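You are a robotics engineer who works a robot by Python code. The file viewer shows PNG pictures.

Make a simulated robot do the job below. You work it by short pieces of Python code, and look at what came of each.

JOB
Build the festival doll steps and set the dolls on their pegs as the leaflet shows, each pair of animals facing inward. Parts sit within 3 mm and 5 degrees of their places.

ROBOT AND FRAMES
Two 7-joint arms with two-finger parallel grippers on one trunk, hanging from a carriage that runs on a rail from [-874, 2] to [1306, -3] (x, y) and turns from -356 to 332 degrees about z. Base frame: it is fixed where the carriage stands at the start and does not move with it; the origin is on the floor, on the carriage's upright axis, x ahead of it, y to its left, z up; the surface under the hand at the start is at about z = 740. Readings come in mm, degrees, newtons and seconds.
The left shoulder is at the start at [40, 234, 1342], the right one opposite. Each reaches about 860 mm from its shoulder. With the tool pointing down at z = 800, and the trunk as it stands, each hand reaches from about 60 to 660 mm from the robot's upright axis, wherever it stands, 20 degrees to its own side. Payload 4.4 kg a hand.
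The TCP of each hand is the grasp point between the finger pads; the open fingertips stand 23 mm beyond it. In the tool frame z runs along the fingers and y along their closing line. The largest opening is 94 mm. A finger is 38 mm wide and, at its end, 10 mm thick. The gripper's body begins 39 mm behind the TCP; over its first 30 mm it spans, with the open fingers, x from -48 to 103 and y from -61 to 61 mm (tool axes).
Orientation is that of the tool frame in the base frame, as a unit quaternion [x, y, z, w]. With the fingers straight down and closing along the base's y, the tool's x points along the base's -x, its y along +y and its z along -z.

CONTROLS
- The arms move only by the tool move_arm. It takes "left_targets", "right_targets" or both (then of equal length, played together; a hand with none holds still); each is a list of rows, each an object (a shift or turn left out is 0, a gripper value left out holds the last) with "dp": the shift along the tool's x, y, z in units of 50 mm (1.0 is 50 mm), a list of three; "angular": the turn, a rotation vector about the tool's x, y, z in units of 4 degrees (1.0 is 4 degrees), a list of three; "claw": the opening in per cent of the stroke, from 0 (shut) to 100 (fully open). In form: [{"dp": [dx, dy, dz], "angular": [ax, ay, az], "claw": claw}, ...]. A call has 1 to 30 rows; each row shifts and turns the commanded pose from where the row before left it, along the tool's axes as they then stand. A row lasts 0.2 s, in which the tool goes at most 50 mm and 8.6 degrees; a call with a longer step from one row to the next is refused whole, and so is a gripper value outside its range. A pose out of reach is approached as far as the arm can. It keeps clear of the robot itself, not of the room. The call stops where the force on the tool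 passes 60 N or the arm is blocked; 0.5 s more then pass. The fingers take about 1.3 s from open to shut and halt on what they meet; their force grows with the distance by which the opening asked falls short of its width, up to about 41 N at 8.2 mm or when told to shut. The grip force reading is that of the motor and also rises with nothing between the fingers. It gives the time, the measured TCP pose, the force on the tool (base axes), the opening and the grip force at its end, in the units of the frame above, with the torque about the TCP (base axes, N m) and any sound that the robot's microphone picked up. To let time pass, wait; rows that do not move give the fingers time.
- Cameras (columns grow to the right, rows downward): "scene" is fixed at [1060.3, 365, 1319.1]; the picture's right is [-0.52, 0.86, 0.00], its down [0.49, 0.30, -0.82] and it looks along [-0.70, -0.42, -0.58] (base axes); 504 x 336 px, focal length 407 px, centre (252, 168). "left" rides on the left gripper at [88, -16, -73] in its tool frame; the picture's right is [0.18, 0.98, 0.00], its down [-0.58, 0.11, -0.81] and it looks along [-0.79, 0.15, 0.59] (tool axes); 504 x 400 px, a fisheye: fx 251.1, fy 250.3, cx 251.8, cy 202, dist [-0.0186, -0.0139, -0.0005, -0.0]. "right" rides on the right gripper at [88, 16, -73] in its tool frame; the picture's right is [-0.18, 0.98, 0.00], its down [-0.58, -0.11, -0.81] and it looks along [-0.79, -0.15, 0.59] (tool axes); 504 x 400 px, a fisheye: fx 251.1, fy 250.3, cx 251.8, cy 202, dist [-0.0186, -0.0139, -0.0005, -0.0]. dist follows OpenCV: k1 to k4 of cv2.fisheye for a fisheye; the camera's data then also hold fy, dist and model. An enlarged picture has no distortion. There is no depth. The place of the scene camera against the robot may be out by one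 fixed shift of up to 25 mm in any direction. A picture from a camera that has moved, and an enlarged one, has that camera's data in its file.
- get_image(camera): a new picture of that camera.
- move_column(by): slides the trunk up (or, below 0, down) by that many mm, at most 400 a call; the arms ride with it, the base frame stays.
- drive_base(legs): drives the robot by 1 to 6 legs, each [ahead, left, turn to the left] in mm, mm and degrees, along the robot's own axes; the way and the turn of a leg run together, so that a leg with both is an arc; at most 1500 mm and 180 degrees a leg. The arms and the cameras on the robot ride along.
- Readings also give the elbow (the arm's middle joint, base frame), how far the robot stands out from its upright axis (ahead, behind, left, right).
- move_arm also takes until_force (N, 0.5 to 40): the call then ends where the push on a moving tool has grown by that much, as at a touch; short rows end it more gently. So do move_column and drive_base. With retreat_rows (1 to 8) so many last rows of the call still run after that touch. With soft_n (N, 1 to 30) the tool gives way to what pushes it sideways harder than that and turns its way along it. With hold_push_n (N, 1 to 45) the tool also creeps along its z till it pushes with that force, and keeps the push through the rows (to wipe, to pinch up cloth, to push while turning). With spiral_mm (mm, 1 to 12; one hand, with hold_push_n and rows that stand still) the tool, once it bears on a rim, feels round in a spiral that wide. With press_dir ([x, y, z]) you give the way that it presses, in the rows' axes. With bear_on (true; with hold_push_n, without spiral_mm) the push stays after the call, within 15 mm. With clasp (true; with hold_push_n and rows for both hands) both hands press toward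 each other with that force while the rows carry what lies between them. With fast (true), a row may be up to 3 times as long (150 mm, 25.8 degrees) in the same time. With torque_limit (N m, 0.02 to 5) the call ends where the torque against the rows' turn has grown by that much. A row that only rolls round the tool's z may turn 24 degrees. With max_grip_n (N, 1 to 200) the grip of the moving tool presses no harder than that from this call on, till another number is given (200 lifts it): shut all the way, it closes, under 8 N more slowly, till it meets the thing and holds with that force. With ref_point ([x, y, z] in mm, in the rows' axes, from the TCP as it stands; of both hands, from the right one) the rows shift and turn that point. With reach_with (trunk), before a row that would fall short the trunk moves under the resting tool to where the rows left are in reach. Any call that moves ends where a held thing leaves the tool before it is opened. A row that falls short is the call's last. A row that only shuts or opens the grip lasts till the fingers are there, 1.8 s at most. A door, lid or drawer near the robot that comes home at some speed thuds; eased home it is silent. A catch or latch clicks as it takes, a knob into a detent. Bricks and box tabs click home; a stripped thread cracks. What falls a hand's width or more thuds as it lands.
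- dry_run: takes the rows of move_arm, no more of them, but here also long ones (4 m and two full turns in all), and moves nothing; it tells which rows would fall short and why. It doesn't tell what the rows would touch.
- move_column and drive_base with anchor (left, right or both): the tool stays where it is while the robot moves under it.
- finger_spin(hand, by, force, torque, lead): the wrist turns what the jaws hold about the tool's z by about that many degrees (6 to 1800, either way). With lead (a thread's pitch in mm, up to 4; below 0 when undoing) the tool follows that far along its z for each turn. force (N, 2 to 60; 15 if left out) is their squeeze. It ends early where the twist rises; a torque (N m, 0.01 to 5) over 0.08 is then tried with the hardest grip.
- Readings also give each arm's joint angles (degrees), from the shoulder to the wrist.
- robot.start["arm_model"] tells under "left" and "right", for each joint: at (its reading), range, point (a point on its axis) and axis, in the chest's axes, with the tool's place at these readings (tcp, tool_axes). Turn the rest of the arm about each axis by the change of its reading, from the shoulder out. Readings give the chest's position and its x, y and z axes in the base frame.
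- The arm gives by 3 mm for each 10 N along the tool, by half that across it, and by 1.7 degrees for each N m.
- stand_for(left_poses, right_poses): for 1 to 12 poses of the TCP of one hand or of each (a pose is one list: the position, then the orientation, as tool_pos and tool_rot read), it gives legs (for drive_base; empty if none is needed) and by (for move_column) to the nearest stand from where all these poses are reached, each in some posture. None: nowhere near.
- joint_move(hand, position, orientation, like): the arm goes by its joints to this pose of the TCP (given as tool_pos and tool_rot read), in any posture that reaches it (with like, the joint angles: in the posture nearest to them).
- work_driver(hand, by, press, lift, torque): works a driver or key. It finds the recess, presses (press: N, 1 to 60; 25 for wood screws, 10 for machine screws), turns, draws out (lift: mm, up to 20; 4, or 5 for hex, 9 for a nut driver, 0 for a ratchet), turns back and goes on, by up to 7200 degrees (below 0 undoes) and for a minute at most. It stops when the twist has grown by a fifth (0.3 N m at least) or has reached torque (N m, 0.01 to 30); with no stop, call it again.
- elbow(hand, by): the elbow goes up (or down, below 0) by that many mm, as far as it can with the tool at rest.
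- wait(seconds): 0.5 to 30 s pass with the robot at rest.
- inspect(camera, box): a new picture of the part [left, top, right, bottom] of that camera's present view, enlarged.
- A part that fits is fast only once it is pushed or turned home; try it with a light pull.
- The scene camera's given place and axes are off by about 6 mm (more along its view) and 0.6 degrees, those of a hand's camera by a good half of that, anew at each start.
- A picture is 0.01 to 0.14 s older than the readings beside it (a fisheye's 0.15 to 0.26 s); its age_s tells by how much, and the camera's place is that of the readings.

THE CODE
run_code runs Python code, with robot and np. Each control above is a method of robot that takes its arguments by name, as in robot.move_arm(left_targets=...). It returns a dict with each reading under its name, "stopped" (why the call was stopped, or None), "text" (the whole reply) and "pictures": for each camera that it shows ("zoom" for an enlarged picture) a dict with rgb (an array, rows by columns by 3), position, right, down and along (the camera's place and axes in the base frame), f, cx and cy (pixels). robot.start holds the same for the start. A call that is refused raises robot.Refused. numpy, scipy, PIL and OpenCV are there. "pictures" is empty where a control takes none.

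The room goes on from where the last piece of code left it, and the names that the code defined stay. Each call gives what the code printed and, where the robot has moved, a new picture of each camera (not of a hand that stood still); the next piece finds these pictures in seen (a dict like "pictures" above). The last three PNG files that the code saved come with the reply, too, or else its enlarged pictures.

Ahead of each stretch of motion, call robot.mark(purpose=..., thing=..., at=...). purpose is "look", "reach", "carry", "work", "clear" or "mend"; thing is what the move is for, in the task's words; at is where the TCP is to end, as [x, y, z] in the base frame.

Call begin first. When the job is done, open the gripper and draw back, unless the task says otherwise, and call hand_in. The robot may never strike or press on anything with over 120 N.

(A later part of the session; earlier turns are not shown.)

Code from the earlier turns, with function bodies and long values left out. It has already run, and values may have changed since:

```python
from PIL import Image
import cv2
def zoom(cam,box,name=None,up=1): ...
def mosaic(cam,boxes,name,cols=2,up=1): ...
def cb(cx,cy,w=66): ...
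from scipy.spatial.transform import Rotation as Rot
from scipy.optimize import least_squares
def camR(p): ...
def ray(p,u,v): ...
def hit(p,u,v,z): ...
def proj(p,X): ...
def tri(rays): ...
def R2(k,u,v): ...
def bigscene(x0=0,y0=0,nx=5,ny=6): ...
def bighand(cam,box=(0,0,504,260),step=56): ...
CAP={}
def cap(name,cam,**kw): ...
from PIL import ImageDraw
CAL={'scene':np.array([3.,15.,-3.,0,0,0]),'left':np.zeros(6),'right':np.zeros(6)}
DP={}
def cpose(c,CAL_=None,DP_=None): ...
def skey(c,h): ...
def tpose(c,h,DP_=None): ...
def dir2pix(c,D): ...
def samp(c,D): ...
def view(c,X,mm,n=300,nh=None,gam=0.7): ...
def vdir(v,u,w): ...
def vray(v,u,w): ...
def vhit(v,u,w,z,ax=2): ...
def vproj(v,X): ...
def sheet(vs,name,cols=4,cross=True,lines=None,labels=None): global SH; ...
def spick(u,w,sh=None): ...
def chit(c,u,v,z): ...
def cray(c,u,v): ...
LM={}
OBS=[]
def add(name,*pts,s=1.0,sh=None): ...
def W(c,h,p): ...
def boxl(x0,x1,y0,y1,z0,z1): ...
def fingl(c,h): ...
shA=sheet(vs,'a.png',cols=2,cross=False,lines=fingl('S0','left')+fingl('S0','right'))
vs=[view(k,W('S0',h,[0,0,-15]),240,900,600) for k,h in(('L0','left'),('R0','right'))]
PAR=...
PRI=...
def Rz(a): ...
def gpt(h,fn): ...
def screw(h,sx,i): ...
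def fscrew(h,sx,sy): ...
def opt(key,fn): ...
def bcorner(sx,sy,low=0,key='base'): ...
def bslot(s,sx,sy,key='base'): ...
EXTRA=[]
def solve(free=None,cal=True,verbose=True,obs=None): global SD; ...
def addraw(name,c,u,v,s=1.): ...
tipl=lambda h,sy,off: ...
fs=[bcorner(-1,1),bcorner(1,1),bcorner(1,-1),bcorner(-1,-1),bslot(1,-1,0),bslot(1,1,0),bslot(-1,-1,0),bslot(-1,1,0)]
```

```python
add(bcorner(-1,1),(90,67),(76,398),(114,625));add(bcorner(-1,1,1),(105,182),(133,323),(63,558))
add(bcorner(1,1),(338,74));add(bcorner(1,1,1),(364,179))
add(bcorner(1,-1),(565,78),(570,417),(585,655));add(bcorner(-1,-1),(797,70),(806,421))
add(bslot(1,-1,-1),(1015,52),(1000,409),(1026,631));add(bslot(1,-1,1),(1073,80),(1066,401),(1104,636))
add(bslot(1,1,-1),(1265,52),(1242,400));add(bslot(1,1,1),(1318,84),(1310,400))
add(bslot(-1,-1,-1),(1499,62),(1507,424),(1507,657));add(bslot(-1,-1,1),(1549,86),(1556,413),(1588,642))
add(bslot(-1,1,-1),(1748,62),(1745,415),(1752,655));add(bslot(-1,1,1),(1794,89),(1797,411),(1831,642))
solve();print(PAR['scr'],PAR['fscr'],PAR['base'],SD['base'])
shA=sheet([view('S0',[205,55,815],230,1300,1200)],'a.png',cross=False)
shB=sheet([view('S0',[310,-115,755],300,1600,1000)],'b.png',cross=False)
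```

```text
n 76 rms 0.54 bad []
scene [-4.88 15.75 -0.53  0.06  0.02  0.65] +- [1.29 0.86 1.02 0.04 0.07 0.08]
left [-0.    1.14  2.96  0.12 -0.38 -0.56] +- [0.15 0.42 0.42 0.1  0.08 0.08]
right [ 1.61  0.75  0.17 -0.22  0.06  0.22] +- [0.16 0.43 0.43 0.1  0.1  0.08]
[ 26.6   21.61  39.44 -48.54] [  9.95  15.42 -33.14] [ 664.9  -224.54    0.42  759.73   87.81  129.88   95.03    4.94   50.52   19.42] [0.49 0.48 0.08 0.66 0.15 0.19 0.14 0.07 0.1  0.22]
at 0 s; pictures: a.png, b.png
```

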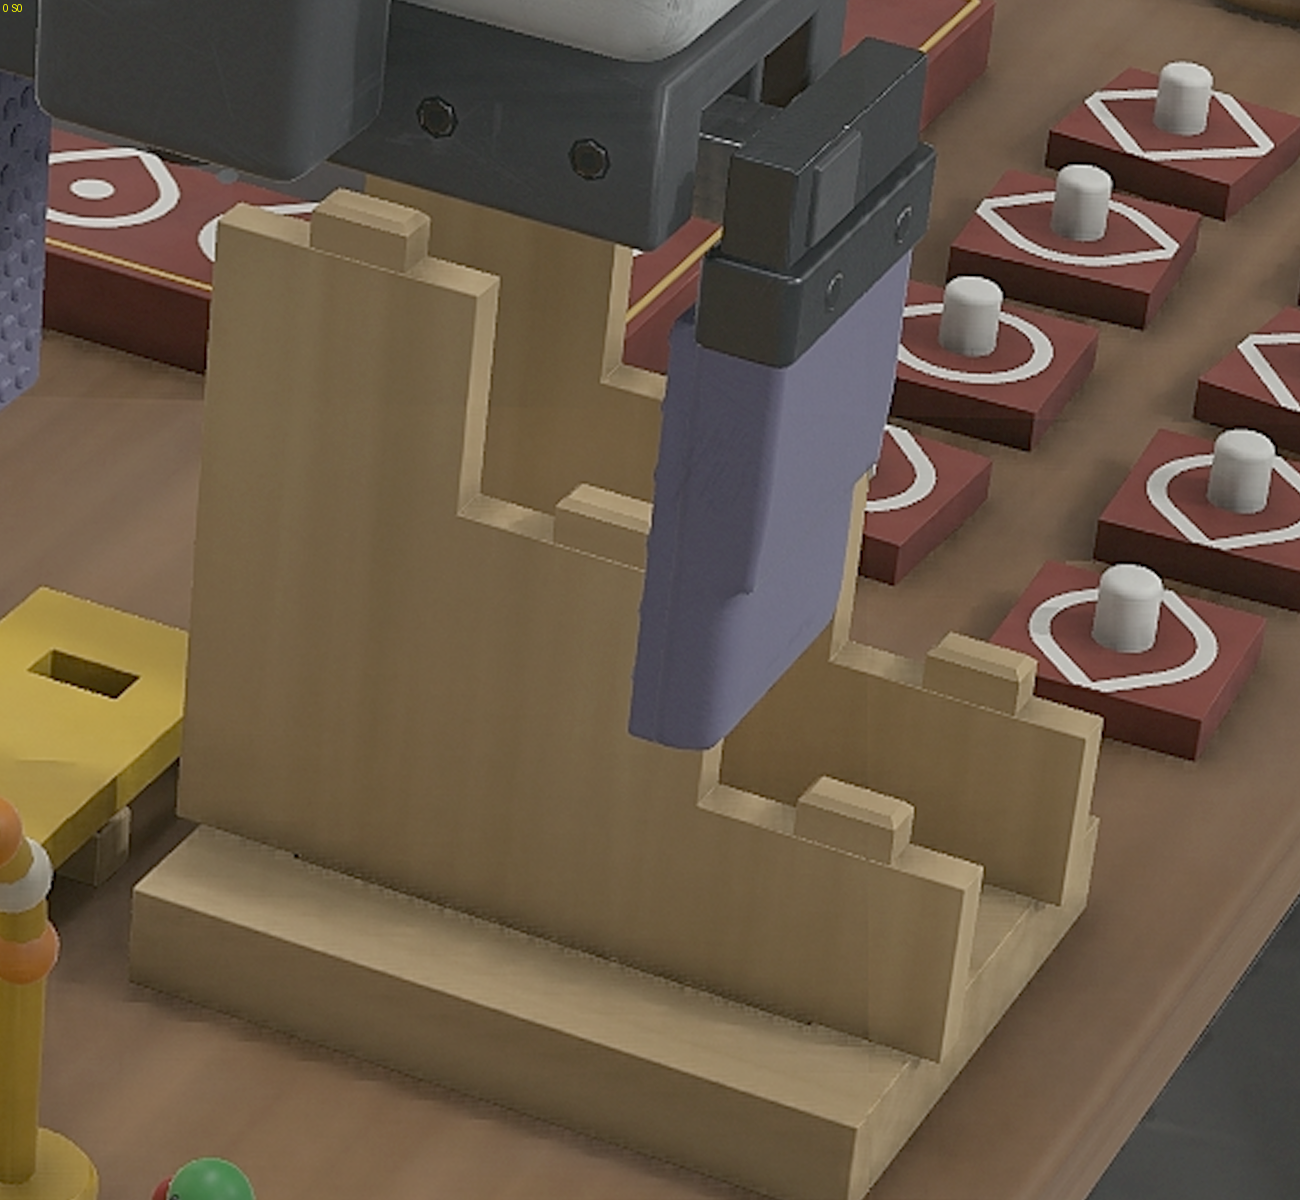

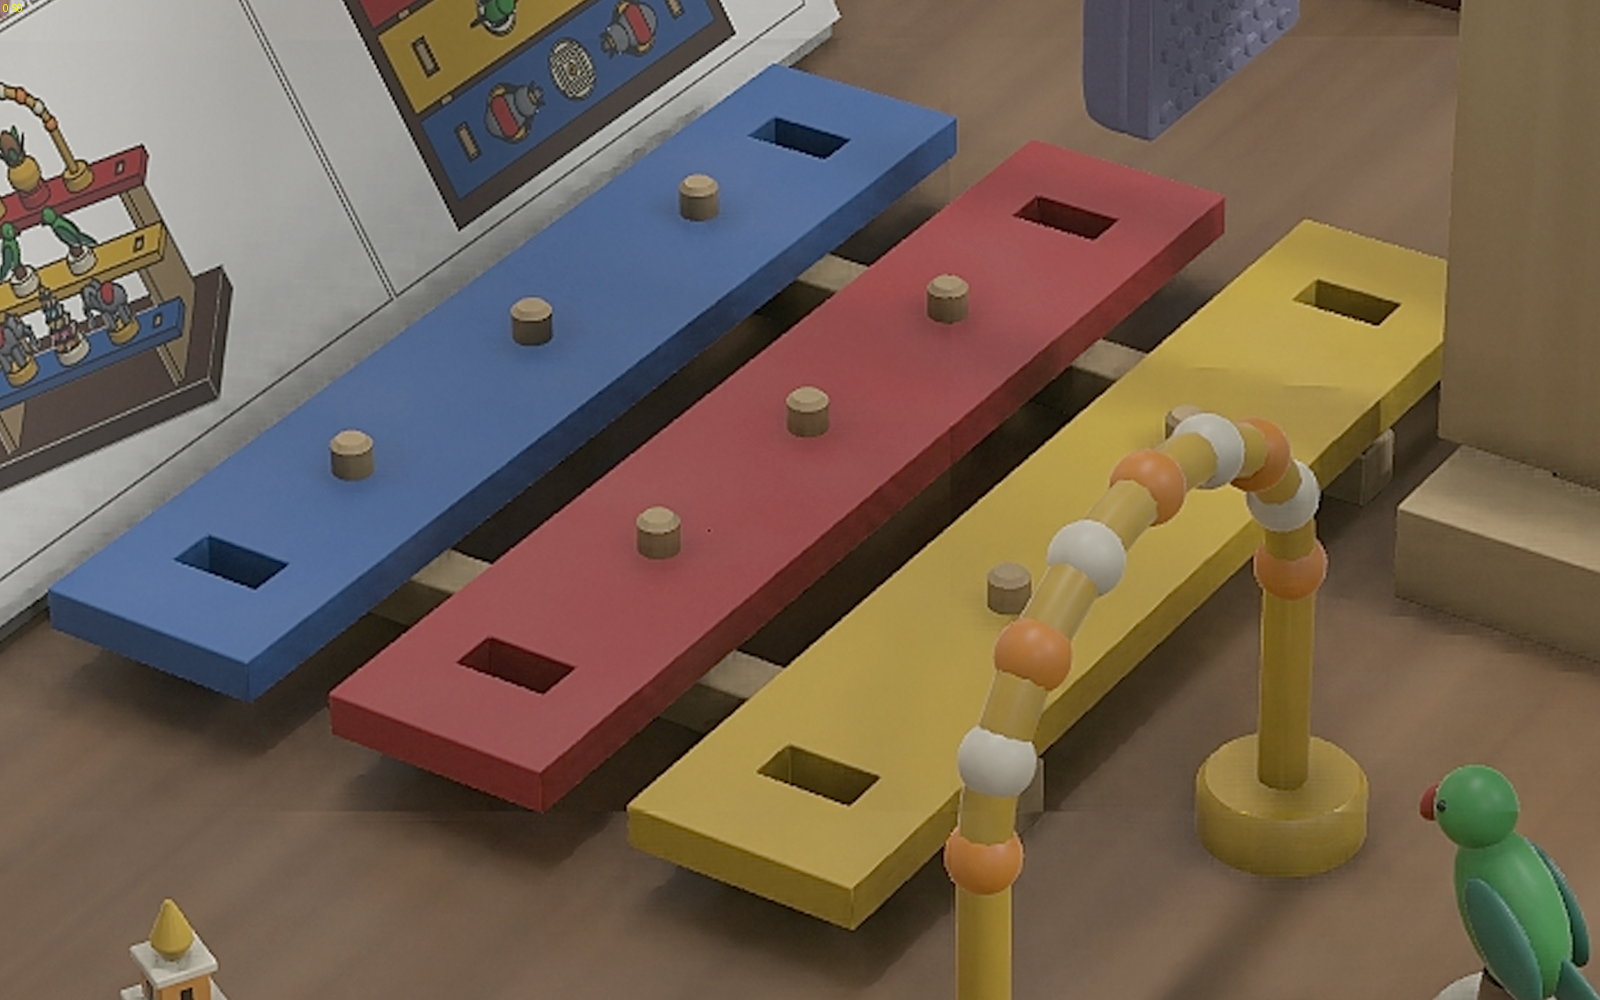

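```python
v=shA['vs'][0]
for n,(u,w,z) in dict(rb=(130,980,740),rt=(133,889,760),rt2=(857,1128,760),rt3=(1098,817,760),s0=(178,814,760),s1=(941,1062,760),s2=(1061,905,760),sl0=(296,856,760),sl1=(810,1023,760)).items(): print(n,vhit(v,u,w,z))
a=vhit(v,178,814,760);b=vhit(v,941,1062,760);e=(b-a)/np.linalg.norm(b-a);nn=np.cross(e,[0,0,1])
def onpl(v,u,w,a,nn):
    o,d=vray(v,u,w);return o+d*((a-o)@nn)/(d@nn)
for (u,w,off) in[(221,221,0),(476,295,0),(458,514,0),(698,805,0),(965,889,0),(941,1062,0),(311,247,0),(404,274,0),(405,240,0),(555,543,0),(794,835,0),(891,864,0),(893,832,0),(499,277,9),(239,204,9),(983,865,9),(411,220,2),(320,198,2)]:
    X=onpl(v,u,w,a-nn*off,nn);print((u,w),((X-a)@e).round(1),(X[2]-760).round(1))
v=shB['vs'][0]
for n,pts in dict(blue=[(50,590),(247,662),(957,118),(776,64),(173,559),(253,587),(289,565),(210,536),(749,136),(826,159),(851,141),(775,117)],red=[(330,696),(541,771),(1225,198),(1035,141),(457,662),(543,693),(577,667),(492,637),(1013,215),(1096,239),(1119,220),(1038,196)],yel=[(628,808),(853,887),(1308,220),(757,772),(848,805),(880,778),(790,745),(1293,299),(1379,325),(1400,304),(1316,279)]).items():
    print(n,[list(vhit(v,u,w,762)[:2].round(1)) for u,w in pts].__repr__().replace('np.float64',''))
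for u,w in[(352,439),(531,305),(699,182),(658,516),(807,395),(948,283),(1009,571)]: print(vhit(v,u,w,770))
print(vhit(v,853,930,752),vhit(v,1357,505,740),vhit(v,1361,460,752))
D0=dict(tower=(593,590),pot=(746,655),e1=(607,759),e2=(634,921),p1=(861,606),p2=(876,553),a1=(763,567),a2=(827,503))
D0={k:chit('S0',2*u,2*w,746) for k,(u,w) in D0.items()};print(D0)
vs=[view(c,D0[k]+[0,0,25],85,450) for k in('tower','pot','e1','e2') for c in('S0','L0','R0')]
shC=sheet(vs[:6],'a.png',cols=3,cross=False);shD=sheet(vs[6:],'b.png',cols=3,cross=False)
shE=sheet([view('S0',(D0['p1']+D0['p2'])/2+[0,0,25],130,800),view('S0',(D0['a1']+D0['a2'])/2+[0,0,45],170,800)],'c.png',cross=False)
```

```text
rb [259.39 -15.29 740.  ]
rt [260.69 -15.21 760.  ]
rt2 [260.67 124.44 760.  ]
rt3 [140.57 124.16 760.  ]
s0 [233.83 -20.49 760.  ]
s1 [233.9  129.31 760.  ]
s2 [173.72 129.15 760.  ]
sl0 [234.95   4.14 760.  ]
sl1 [234.94 104.98 760.  ]
(221, 221) 0.5 119.6
(476, 295) 49.1 119.5
(458, 514) 49.5 77.4
(698, 805) 99.6 35.4
(965, 889) 149.6 35.4
(941, 1062) 149.8 0.0
(311, 247) 17.8 119.6
(404, 274) 35.5 119.5
(405, 240) 35.2 125.9
(555, 543) 68.1 77.5
(794, 835) 117.8 35.4
(891, 864) 135.9 35.7
(893, 832) 135.4 42.0
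(499, 277) 49.2 119.3
(239, 204) -0.7 118.9
(983, 865) 149.4 35.4
(411, 220) 35.1 128.8
(320, 198) 17.9 128.1
blue [[(416.6), (-207.7)], [(416.2), (-162.8)], [(177.6), (-162.4)], [(177.2), (-207.5)], [(396.6), (-195.2)], [(396.3), (-176.9)], [(387.0), (-175.9)], [(386.8), (-194.3)], [(206.7), (-194.8)], [(206.7), (-175.9)], [(197.5), (-175.7)], [(197.0), (-194.8)]]
red [[(417.0), (-143.8)], [(416.2), (-98.9)], [(178.1), (-98.4)], [(177.7), (-143.5)], [(396.5), (-131.1)], [(396.4), (-112.5)], [(386.6), (-112.1)], [(386.7), (-130.5)], [(206.6), (-131.2)], [(206.2), (-112.0)], [(197.2), (-112.0)], [(197.2), (-131.0)]]
yel [[(417.3), (-79.9)], [(416.2), (-35.1)], [(177.3), (-79.8)], [(396.7), (-67.2)], [(396.7), (-48.6)], [(387.0), (-48.2)], [(386.9), (-66.8)], [(206.5), (-67.1)], [(206.6), (-48.1)], [(197.2), (-48.4)], [(197.3), (-67.1)]]
[ 355.95 -184.33  770.  ]
[ 297.98 -184.69  770.  ]
[ 240.25 -184.41  770.  ]
[ 348.02 -120.77  770.  ]
[ 298.1  -120.93  770.  ]
[ 248.42 -120.58  770.  ]
[330.1  -57.03 770.  ]
[414.98 -35.96 752.  ] [235.37 -36.43 740.  ] [237.84 -34.75 752.  ]
{'tower': array([526.57, -88.74, 746.  ]), 'pot': array([526.54,  44.65, 746.  ]), 'e1': array([653.64,  21.89, 746.  ]), 'e2': array([740.1, 106.9, 746. ]), 'p1': array([438.17,  87.55, 746.  ]), 'p2': array([376.33,  67.88, 746.  ]), 'a1': array([436.97,   3.34, 746.  ]), 'a2': array([338.18,   3.58, 746.  ])}
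at 0 s; pictures: a.png, b.png, c.png
```

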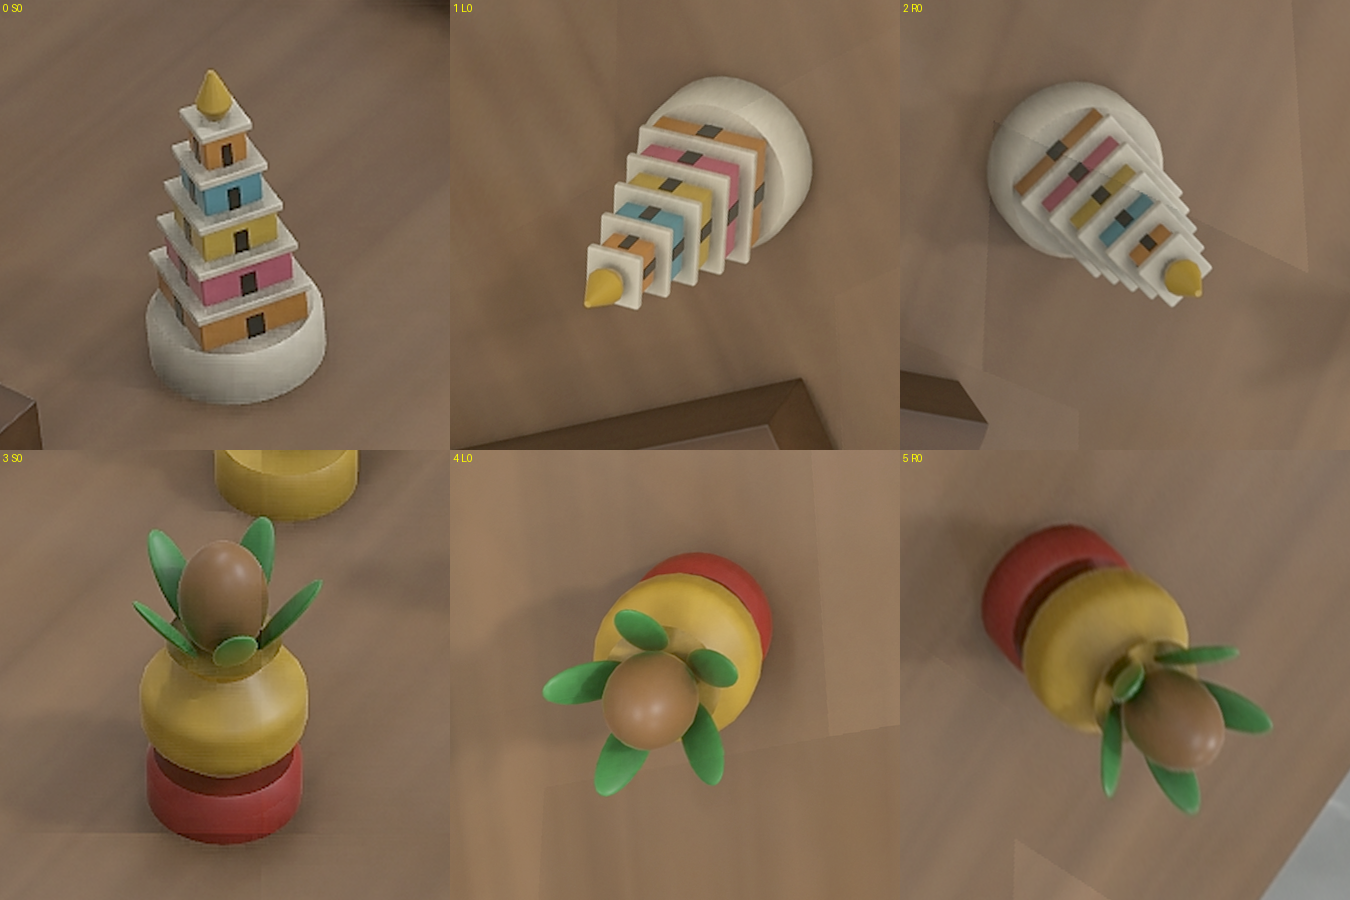

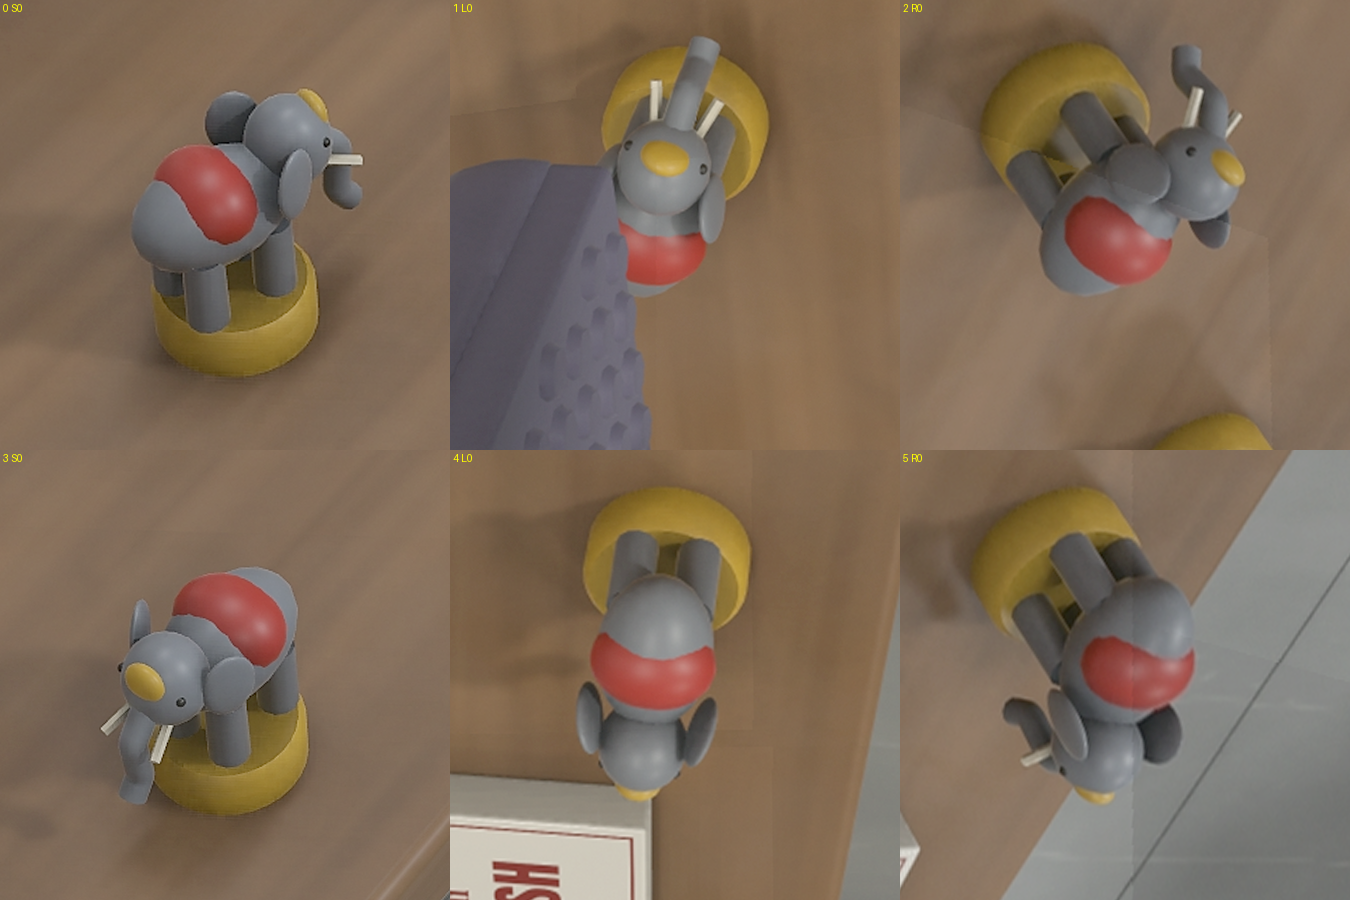

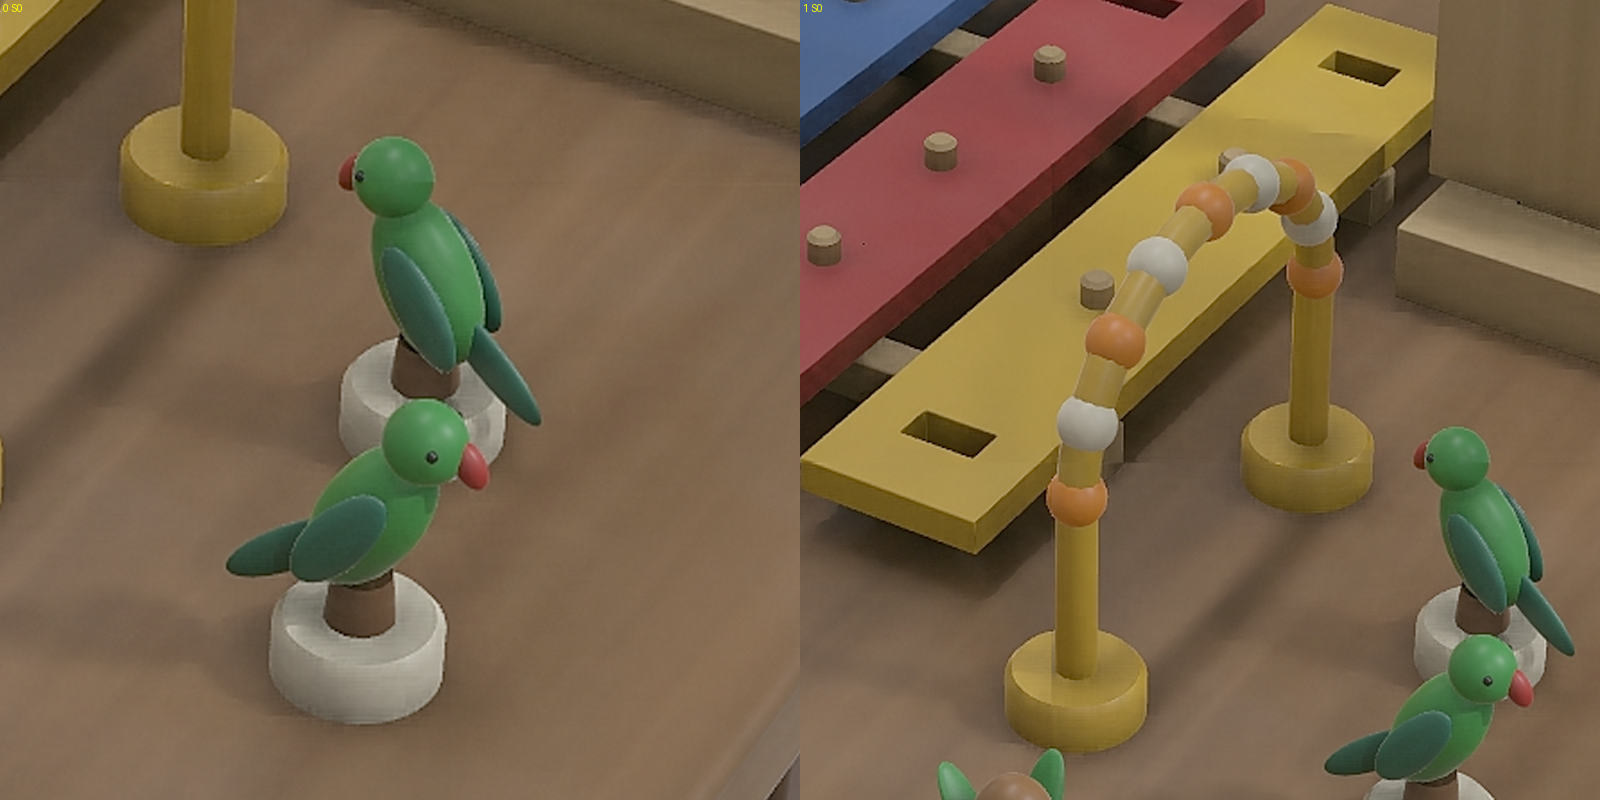

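```python
def T(sh,*pts): 
    X,e=tri([vray(*spick(u,w,sh)) for u,w in pts]);return X,max(e)
print('tip',PAR['tip'])
print('coconut',T(shC,(223,597),(651,701),(1174,719)))
for pts in [((320,581),(733,680),(1270,727)),((264,518),(621,613),(1238,652)),((154,531),(544,693),(1135,672)),((134,603),(603,794),(1111,795)),((237,648),(716,783),(1194,811))]: print('leaf',T(shC,*pts))
print('e1 eye',T(shD,(326,143),(703,169)),T(shD,(628,145),(1190,152)),'tusk',T(shD,(362,160),(720,102),(1238,115)),T(shD,(656,81),(1197,89)),'trunk',T(shD,(353,198),(705,43),(1186,49)),'head',T(shD,(287,135),(663,168),(1196,173)))
print('e2 tusk',T(shD,(105,731),(1023,762)),'trunk',T(shD,(133,797),(1010,708)),'head',T(shD,(165,678),(640,752),(1099,752)),'ear',T(shD,(229,686),(701,732),(1158,732)),T(shD,(140,627),(589,718),(1067,725)))
print('tower',T(shC,(198,321),(749,263)),T(shC,(309,282),(757,144)),T(shC,(150,254),(1097,274)),T(shC,(640,126),(1023,199)),T(shC,(757,144),(1109,114)))
print('top',T(shC,(203,139),(641,308),(1211,267)),T(shC,(250,122),(643,255),(1176,231)),T(shC,(180,108),(1173,305)),T(shC,(589,245),(1138,269)))
print('leaflet',PAR['leafc'],PAR['leaf2'])
a=PAR['leafc'];up=PAR['leaf2']-a;up/=np.linalg.norm(up);b=chit('S0',2*732,2*333,741.5);c=chit('S0',2*439,2*542,741.5);e=(b-c)/np.linalg.norm(b-c);nl=np.cross(e,up);print(b,c)
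def cpl(cn,u,v,a,nn):
    o,d=cray(cn,u,v);return o+d*((a-o)@nn)/(d@nn)
print(cpl('S0',2*227,2*181,a,nl),cpl('S0',2*597,2*46,a,nl))
print('table back',chit('S0',2*100,2*570,740),chit('S0',2*700,2*218,740),'front',chit('S0',2*800,2*845,740))
# sill edges: lines along x seen from the scene and the right hand camera
def xline(r1,r2):
    (o1,d1),(o2,d2)=r1,r2;t=np.linalg.solve(np.array([d1[1:],-d2[1:]]).T,(o2-o1)[1:]);return o1+t[0]*d1,o2+t[1]*d2
print('sill low',xline(cray('S0',2*100,2*303),cray('R0',2*700,2*750)))
print('sill back',xline(cray('S0',2*100,2*210),cray('R0',2*200,2*670)))
def ortho(cn,O,ex,ey,w,h,s,gam=.7):
    c=CAP[cn];o,R=cpose(c);uu,vv=np.meshgrid((np.arange(int(w*s))+.5)/s-w/2,(np.arange(int(h*s))+.5)/s-h/2)
    X=np.array(O)+uu[...,None]*np.array(ex)+vv[...,None]*np.array(ey)
    return Image.fromarray((255*(samp(c,(X-o)@R)/255.)**gam).astype(np.uint8))
LEAF=dict(a=a,e=e,up=up,nl=nl,top=cpl('S0',2*663,2*325,a,nl))
ortho('S0',LEAF['top'],e,-up,100,80,12).save('a.png')
print(LEAF)
```

```text
tip [525.45 -89.35 806.05]
coconut (array([525.52,  43.87, 789.27]), 0.2)
leaf (array([518.68,  60.28, 795.42]), 0.85)
leaf (array([507.48,  41.54, 795.27]), 0.45)
leaf (array([520.66,  25.53, 793.81]), 1.82)
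leaf (array([541.41,  35.04, 795.35]), 0.61)
leaf (array([539.6 ,  56.21, 793.62]), 1.06)
e1 eye (array([633.42,  31.31, 781.28]), 0.02) (array([628.93,  18.04, 781.65]), 0.22) tusk (array([625.61,  33.21, 771.39]), 0.2) (array([621.83,  21.54, 771.07]), 0.13) trunk (array([622.56,  27.72, 755.62]), 0.41) head (array([634.61,  23.31, 779.92]), 0.34)
e2 tusk (array([763.49,  95.96, 771.04]), 0.24) trunk (array([764.34, 101.66, 755.17]), 0.26) head (array([752.08, 102.34, 780.14]), 0.5) ear (array([746.29, 113.31, 779.5 ]), 0.5) (array([745.29,  91.48, 779.83]), 0.35)
tower (array([541.58, -84.29, 759.68]), 0.23) (array([519.58, -74.09, 757.99]), 1.07) (array([539.17, -93.07, 771.56]), 2.98) (array([ 521.71, -101.91,  750.61]), 9.97) (array([519.22, -83.11, 739.28]), 5.22)
top (array([528.87, -85.23, 796.18]), 6.09) (array([521.38, -86.5 , 790.55]), 3.23) (array([531.17, -91.17, 800.96]), 1.33) (array([523.8 , -94.94, 791.62]), 4.09)
leaflet [ 536.18 -228.62  751.7 ] [ 536.03 -359.88  978.77]
[ 121.86 -227.51  741.5 ] [ 539.41 -231.31  741.5 ]
[ 544.35 -375.71 1006.01] [ 127.54 -371.66 1005.56]
table back [ 700.43 -426.67  740.  ] [-114.54 -426.33  740.  ] front [643.21 155.76 740.  ]
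sill low (array([ 663.83, -368.12,  962.97]), array([ 626.02, -368.12,  962.97]))
sill back (array([ 469.86, -685.52,  893.58]), array([ 581.47, -685.52,  893.58]))
{'a': array([ 536.18, -228.62,  751.7 ]), 'e': array([-1.  ,  0.01,  0.  ]), 'up': array([-0.  , -0.5 ,  0.87]), 'nl': array([0.01, 0.87, 0.5 ]), 'top': array([ 214.46, -245.39,  785.77])}
at 0 s; pictures: a.png
```

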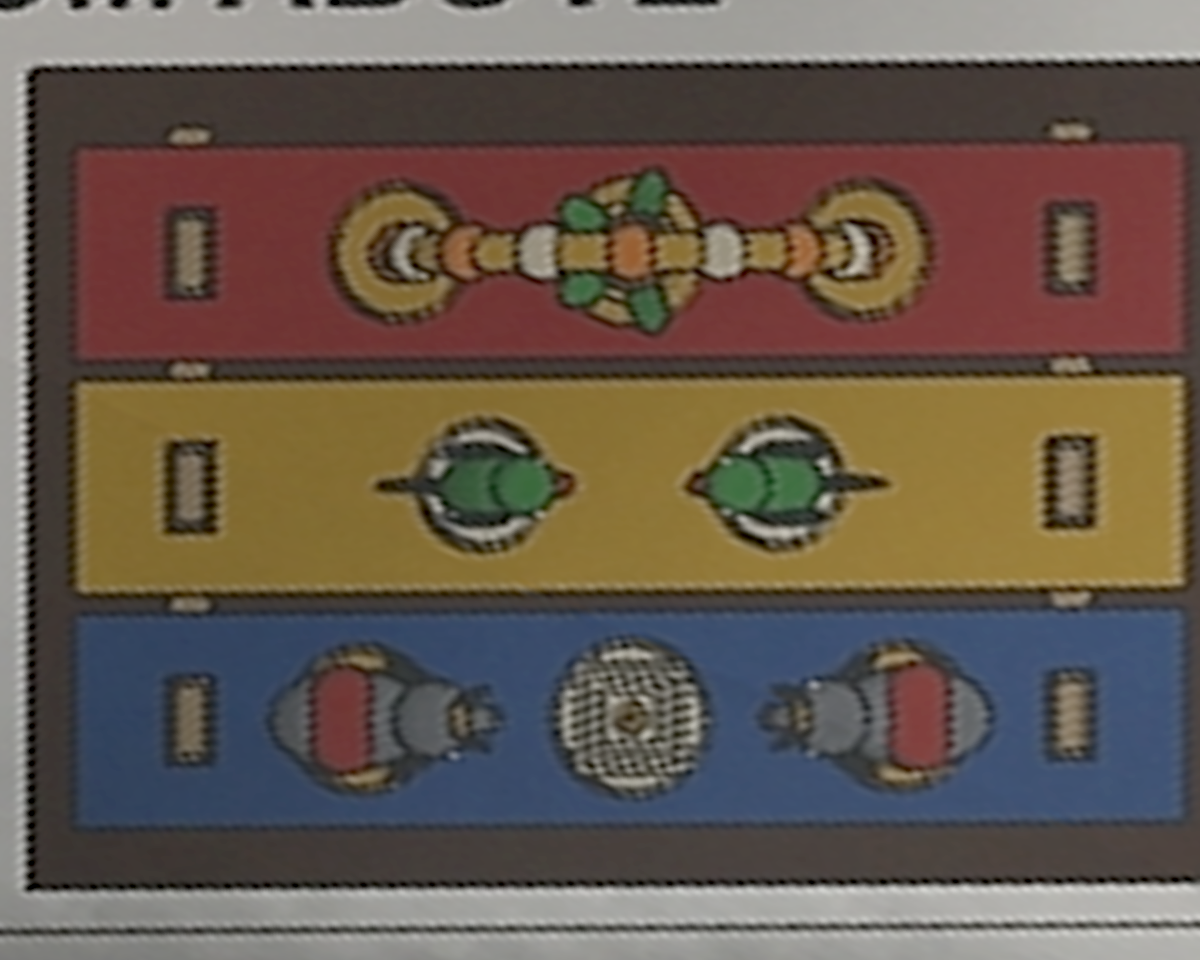

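```python
def cyl(cn,a0,a1,b0,b1,s=10):
    c=CAP[cn];o,R=cpose(c)
    b,a=np.meshgrid(np.radians(np.arange(b0,b1,1/s)),np.radians(np.arange(a0,a1,1/s)))
    D=np.stack([np.sin(b),-np.cos(b)*np.cos(a),-np.cos(b)*np.sin(a)],-1)
    im=Image.fromarray(samp(c,D@R));d=ImageDraw.Draw(im)
    for k in range(a0,a1,5 if s<20 else 1): d.line([0,(k-a0)*s,12,(k-a0)*s],fill=(255,0,0));d.text((14,(k-a0)*s-5),str(k),fill=(255,0,0))
    print(cn,o);return im
cyl('S0',15,38,-45,-20,40).save('a.png');cyl('R0',-15,80,0,80,10).save('b.png');cyl('L0',0,45,10,80,16).save('c.png')
```

```text
S0 [1055.42  380.75 1318.57]
R0 [ 426.72 -276.69 1118.01]
L0 [ 425.65  112.61 1082.11]
at 0 s; pictures: a.png, b.png, c.png
```

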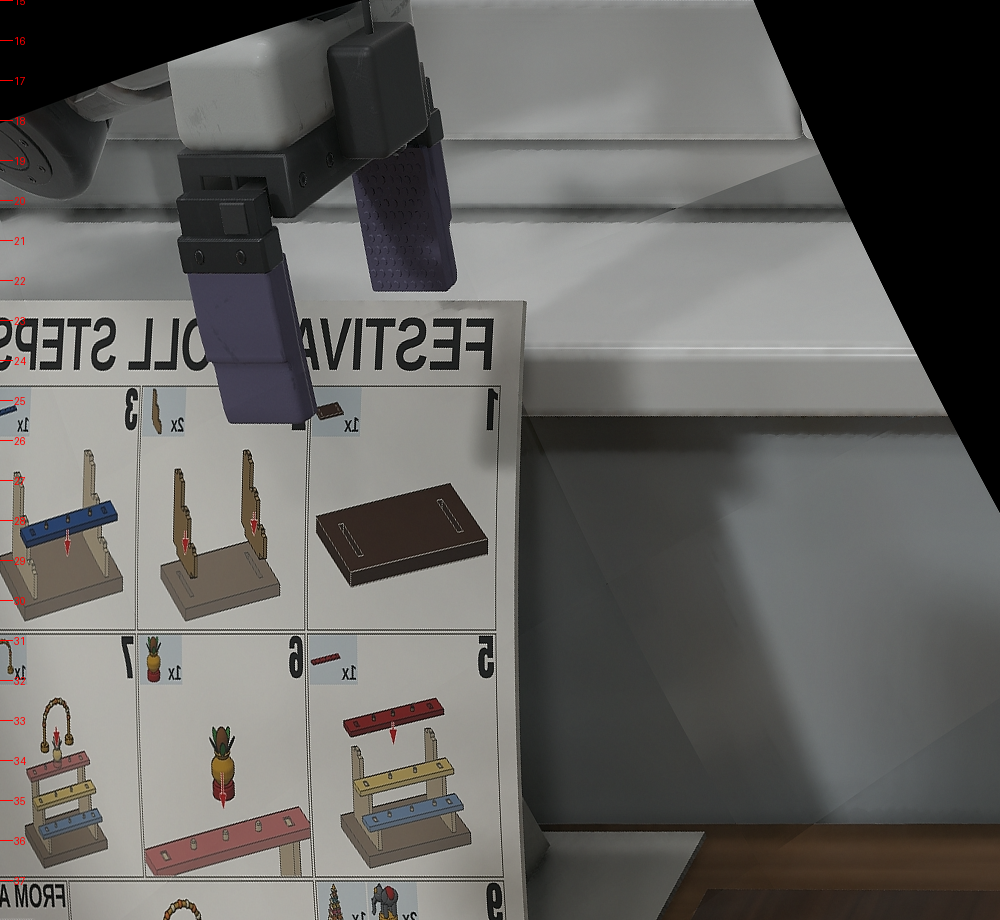

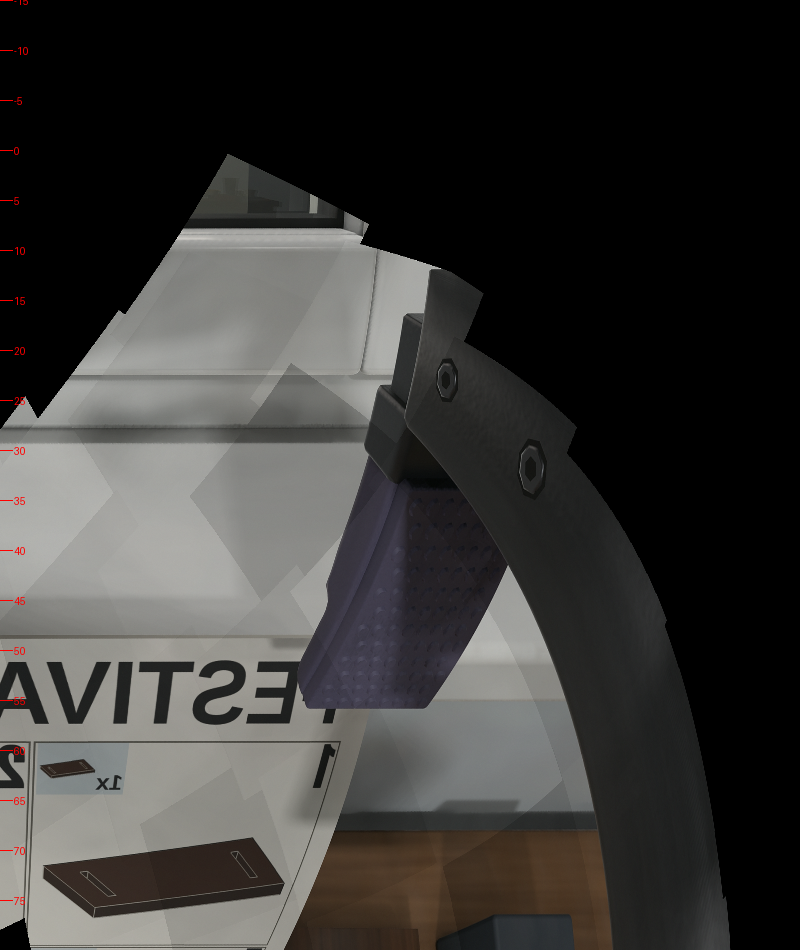

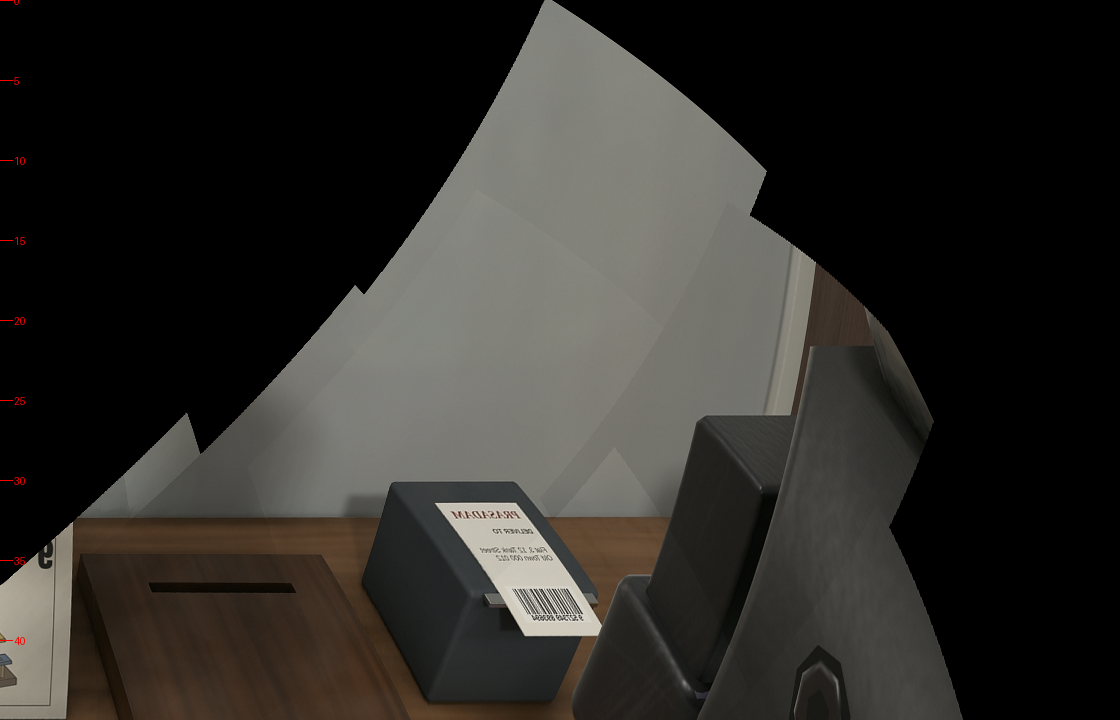

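```python
def gboxes(g,h='left'):
    B=[(-27,27,-47,47,-60,-39),(-27,27,-48,48,-96,-60),(-48,-26,-16,16,-90,-50),(70,103,-33,1,-92,-56) if h=='left' else (70,103,-1,33,-92,-56)]
    for s in(-1,1):
        for t,z0,z1,w in((10,2,23,19),(13,-28,2,19),(15.5,-39,-28,20),(14,-54,-39,19)):
            B.append((-w,w,min(s*g,s*(g+t)),max(s*g,s*(g+t)),z0,z1))
    return B
def circ(c,r,n=48,e1=(1,0,0),e2=(0,1,0)):
    a=np.linspace(0,2*np.pi,n+1);return np.array(c)+r*(np.outer(np.cos(a),e1)+np.outer(np.sin(a),e2))
L=[W('S0','left',l) for b in gboxes(47) for l in boxl(*b)]+[W('S0','left',circ([0,0,z],r)) for z,r in((-96,34),(-107,34))]+[W('S0','left',[[0,0,-162]])]
sheet([view('S0',W('S0','left',[0,0,-80]),260,1100)],'a.png',cross=False,lines=L)
AM=robot.start['arm_model']
def fk(h,q,stand=(0,0,0,1342)):
    m=AM[h];R=np.eye(3);t=np.zeros(3);pts=[];axs=[]
    for i in range(7):
        p=np.array(m['point'][i]);a=np.array(m['axis'][i]);a=a/np.linalg.norm(a)
        pts.append(R@p+t);axs.append(R@a)
        Q=Rot.from_rotvec(a*np.radians(q[i]-m['at'][i])).as_matrix()
        t=t+R@(p-Q@p);R=R@Q
    C=Rz(stand[2]);o=np.array([stand[0],stand[1],stand[3]])
    return o+C@(R@m['tcp']+t),C@R@np.array(m['tool_axes']).T,o+np.array(pts)@C.T,np.array(axs)@C.T
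def TR(psi,lean=0,roll=0):
    # psi: azimuth of tool x; lean>0: body leans toward tool +x; roll>0: body leans toward tool +y
    return Rz(psi)@np.diag([1.,-1,-1])@Rot.from_euler('x',roll,degrees=True).as_matrix()@Rot.from_euler('y',-lean,degrees=True).as_matrix()
def ik(h,p,R,stand,q0=None,qp=None,w=0.02):
    m=AM[h];lo,hi=np.array(m['range']).T;q0=np.clip(m['at'] if q0 is None else q0,lo+1,hi-1);qp=q0 if qp is None else np.array(qp)
    def r(q):
        t,Q,_,_=fk(h,q,stand);return np.r_[t-p,np.degrees(Rot.from_matrix(R.T@Q).as_rotvec())*3,w*(q-qp)]
    s=least_squares(r,q0,bounds=(lo,hi));return s.x,np.linalg.norm(s.fun[:6])
POS=dict(sA=([229,25,857],90),sB=([169,25,857],90),sBup=([169,25,990],90),far=([635,-320,857],0),near=([635,-130,857],0),pb=([297,-185,775],180),py=([297,-57,775],180),blue=([717,-224,819],90),red=([617,-224,903],90),arch=([617,-224,1090],90),e2=([740,107,790],180),eF=([717,-282,850],90),eF2=([717,-282,850],270))
for stand in[(100,0,-45,1400),(120,0,-35,1400),(80,0,-55,1400)]:
    print(stand)
    for k,(p,psi) in POS.items():
        q,e=ik('left',np.array(p,float),TR(psi),stand,q0=[30,35,-40,70,30,-70,np.clip(psi-110,-150,150)]);print(' ',k,q.round(0),round(e,1),fk('left',q,stand)[2][3].round(0))
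```

```text
(100, 0, -45, 1400)
  sA [-22.  30. -58. 121.  -4. -85.  18.] 0.0 [ 332.  330. 1079.]
  sB [-24.  25. -64. 118. -12. -86.  21.] 0.0 [ 293.  323. 1073.]
  sBup [ -24.   24.  -70.  140.  -15. -110.   20.] 0.0 [ 287.  319. 1071.]
  far [  44.    4.  -43.   35.   33.  -72. -115.] 0.0 [ 495.  -53. 1146.]
  near [  22.   32.  -42.   80.   39.  -79. -107.] 0.0 [ 524.  166. 1104.]
  pb [  4.   8. -57.  84.   9. -79. 100.] 0.0 [ 347.  125. 1028.]
  py [ -9.  22. -55.  99.   6. -76. 101.] 0.0 [ 353.  246. 1045.]
  blue [ 44.  11. -39.  26.  37. -64. -39.] 0.0 [ 525.  -18. 1148.]
  red [ 30.  23. -43.  76.  36. -87. -13.] 0.0 [ 524.   87. 1107.]
  arch [  40.   29.  -39.   98.   48. -111.   -4.] 0.0 [ 574.   86. 1155.]
  e2 [ 10.  47. -32.  62.  55. -58.  44.] 0.0 [ 529.  272. 1140.]
  eF [ 53.   3. -37.  10.  35. -60. -41.] 6.4 [ 517.  -84. 1194.]
  eF2 [ 53.   3. -37.  10.  35. -60. 139.] 6.4 [ 517.  -84. 1194.]
(120, 0, -35, 1400)
  sA [-17.  28. -64. 119.  -4. -87.  12.] 0.0 [ 300.  341. 1066.]
  sB [-21.  23. -69. 116. -11. -87.  16.] 0.0 [ 262.  335. 1064.]
  sBup [ -20.   22.  -75.  138.  -15. -112.   15.] 0.0 [ 257.  326. 1060.]
  far [  52.  -13.  -43.   10.   30.  -61. -122.] 6.3 [ 471.  -89. 1197.]
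  near [  28.   22.  -47.   74.   35.  -81. -111.] 0.0 [ 506.  161. 1094.]
  pb [  6.   2. -62.  78.   7. -79.  96.] 0.0 [ 326.  128. 1028.]
  py [ -5.  18. -60.  96.   5. -78.  96.] 0.0 [ 327.  253. 1036.]
  blue [ 50.  -3. -40.  10.  33. -56. -44.] 11.7 [ 511.  -36. 1179.]
  red [ 35.  12. -49.  69.  33. -87. -17.] 0.0 [ 506.   81. 1107.]
  arch [  44.   16.  -45.   92.   43. -112.   -7.] 0.0 [ 557.   82. 1153.]
  e2 [ 20.  38. -38.  59.  49. -63.  41.] 0.0 [ 515.  274. 1120.]
  eF [ 53.  -6. -42.  10.  33. -57. -40.] 24.6 [ 506.  -60. 1198.]
  eF2 [ 53.  -6. -41.  10.  32. -57. 140.] 24.6 [ 506.  -60. 1198.]
(80, 0, -55, 1400)
  sA [-27.  32. -52. 122.  -5. -82.  24.] 0.0 [ 361.  314. 1097.]
  sB [-29.  26. -58. 120. -12. -84.  27.] 0.0 [ 321.  307. 1086.]
  sBup [ -29.   26.  -64.  142.  -16. -107.   26.] 0.0 [ 318.  309. 1087.]
  far [  37.   18.  -39.   49.   37.  -75. -110.] 0.0 [ 513.  -36. 1127.]
  near [  13.   43.  -36.   85.   44.  -75. -103.] 0.0 [ 544.  165. 1126.]
  pb [  1.  15. -51.  89.  10. -79. 104.] 0.0 [ 369.  120. 1032.]
  py [-14.  26. -48. 102.   7. -74. 106.] 0.0 [ 378.  236. 1059.]
  blue [ 35.  25. -35.  41.  42. -67. -34.] 0.0 [ 538.    6. 1130.]
  red [ 24.  34. -37.  83.  41. -85. -10.] 0.0 [ 542.   90. 1117.]
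  arch [  33.   42.  -32.  104.   53. -108.    0.] 0.0 [ 593.   92. 1171.]
  e2 [ -4.  53. -24.  62.  63. -52.  44.] 0.0 [ 541.  258. 1163.]
  eF [ 43.  20. -36.  32.  40. -68. -34.] 0.0 [ 535.  -51. 1154.]
  eF2 [ 43.  19. -35.  32.  39. -69. 145.] 0.0 [ 533.  -51. 1153.]
at 0 s; pictures: a.png
```

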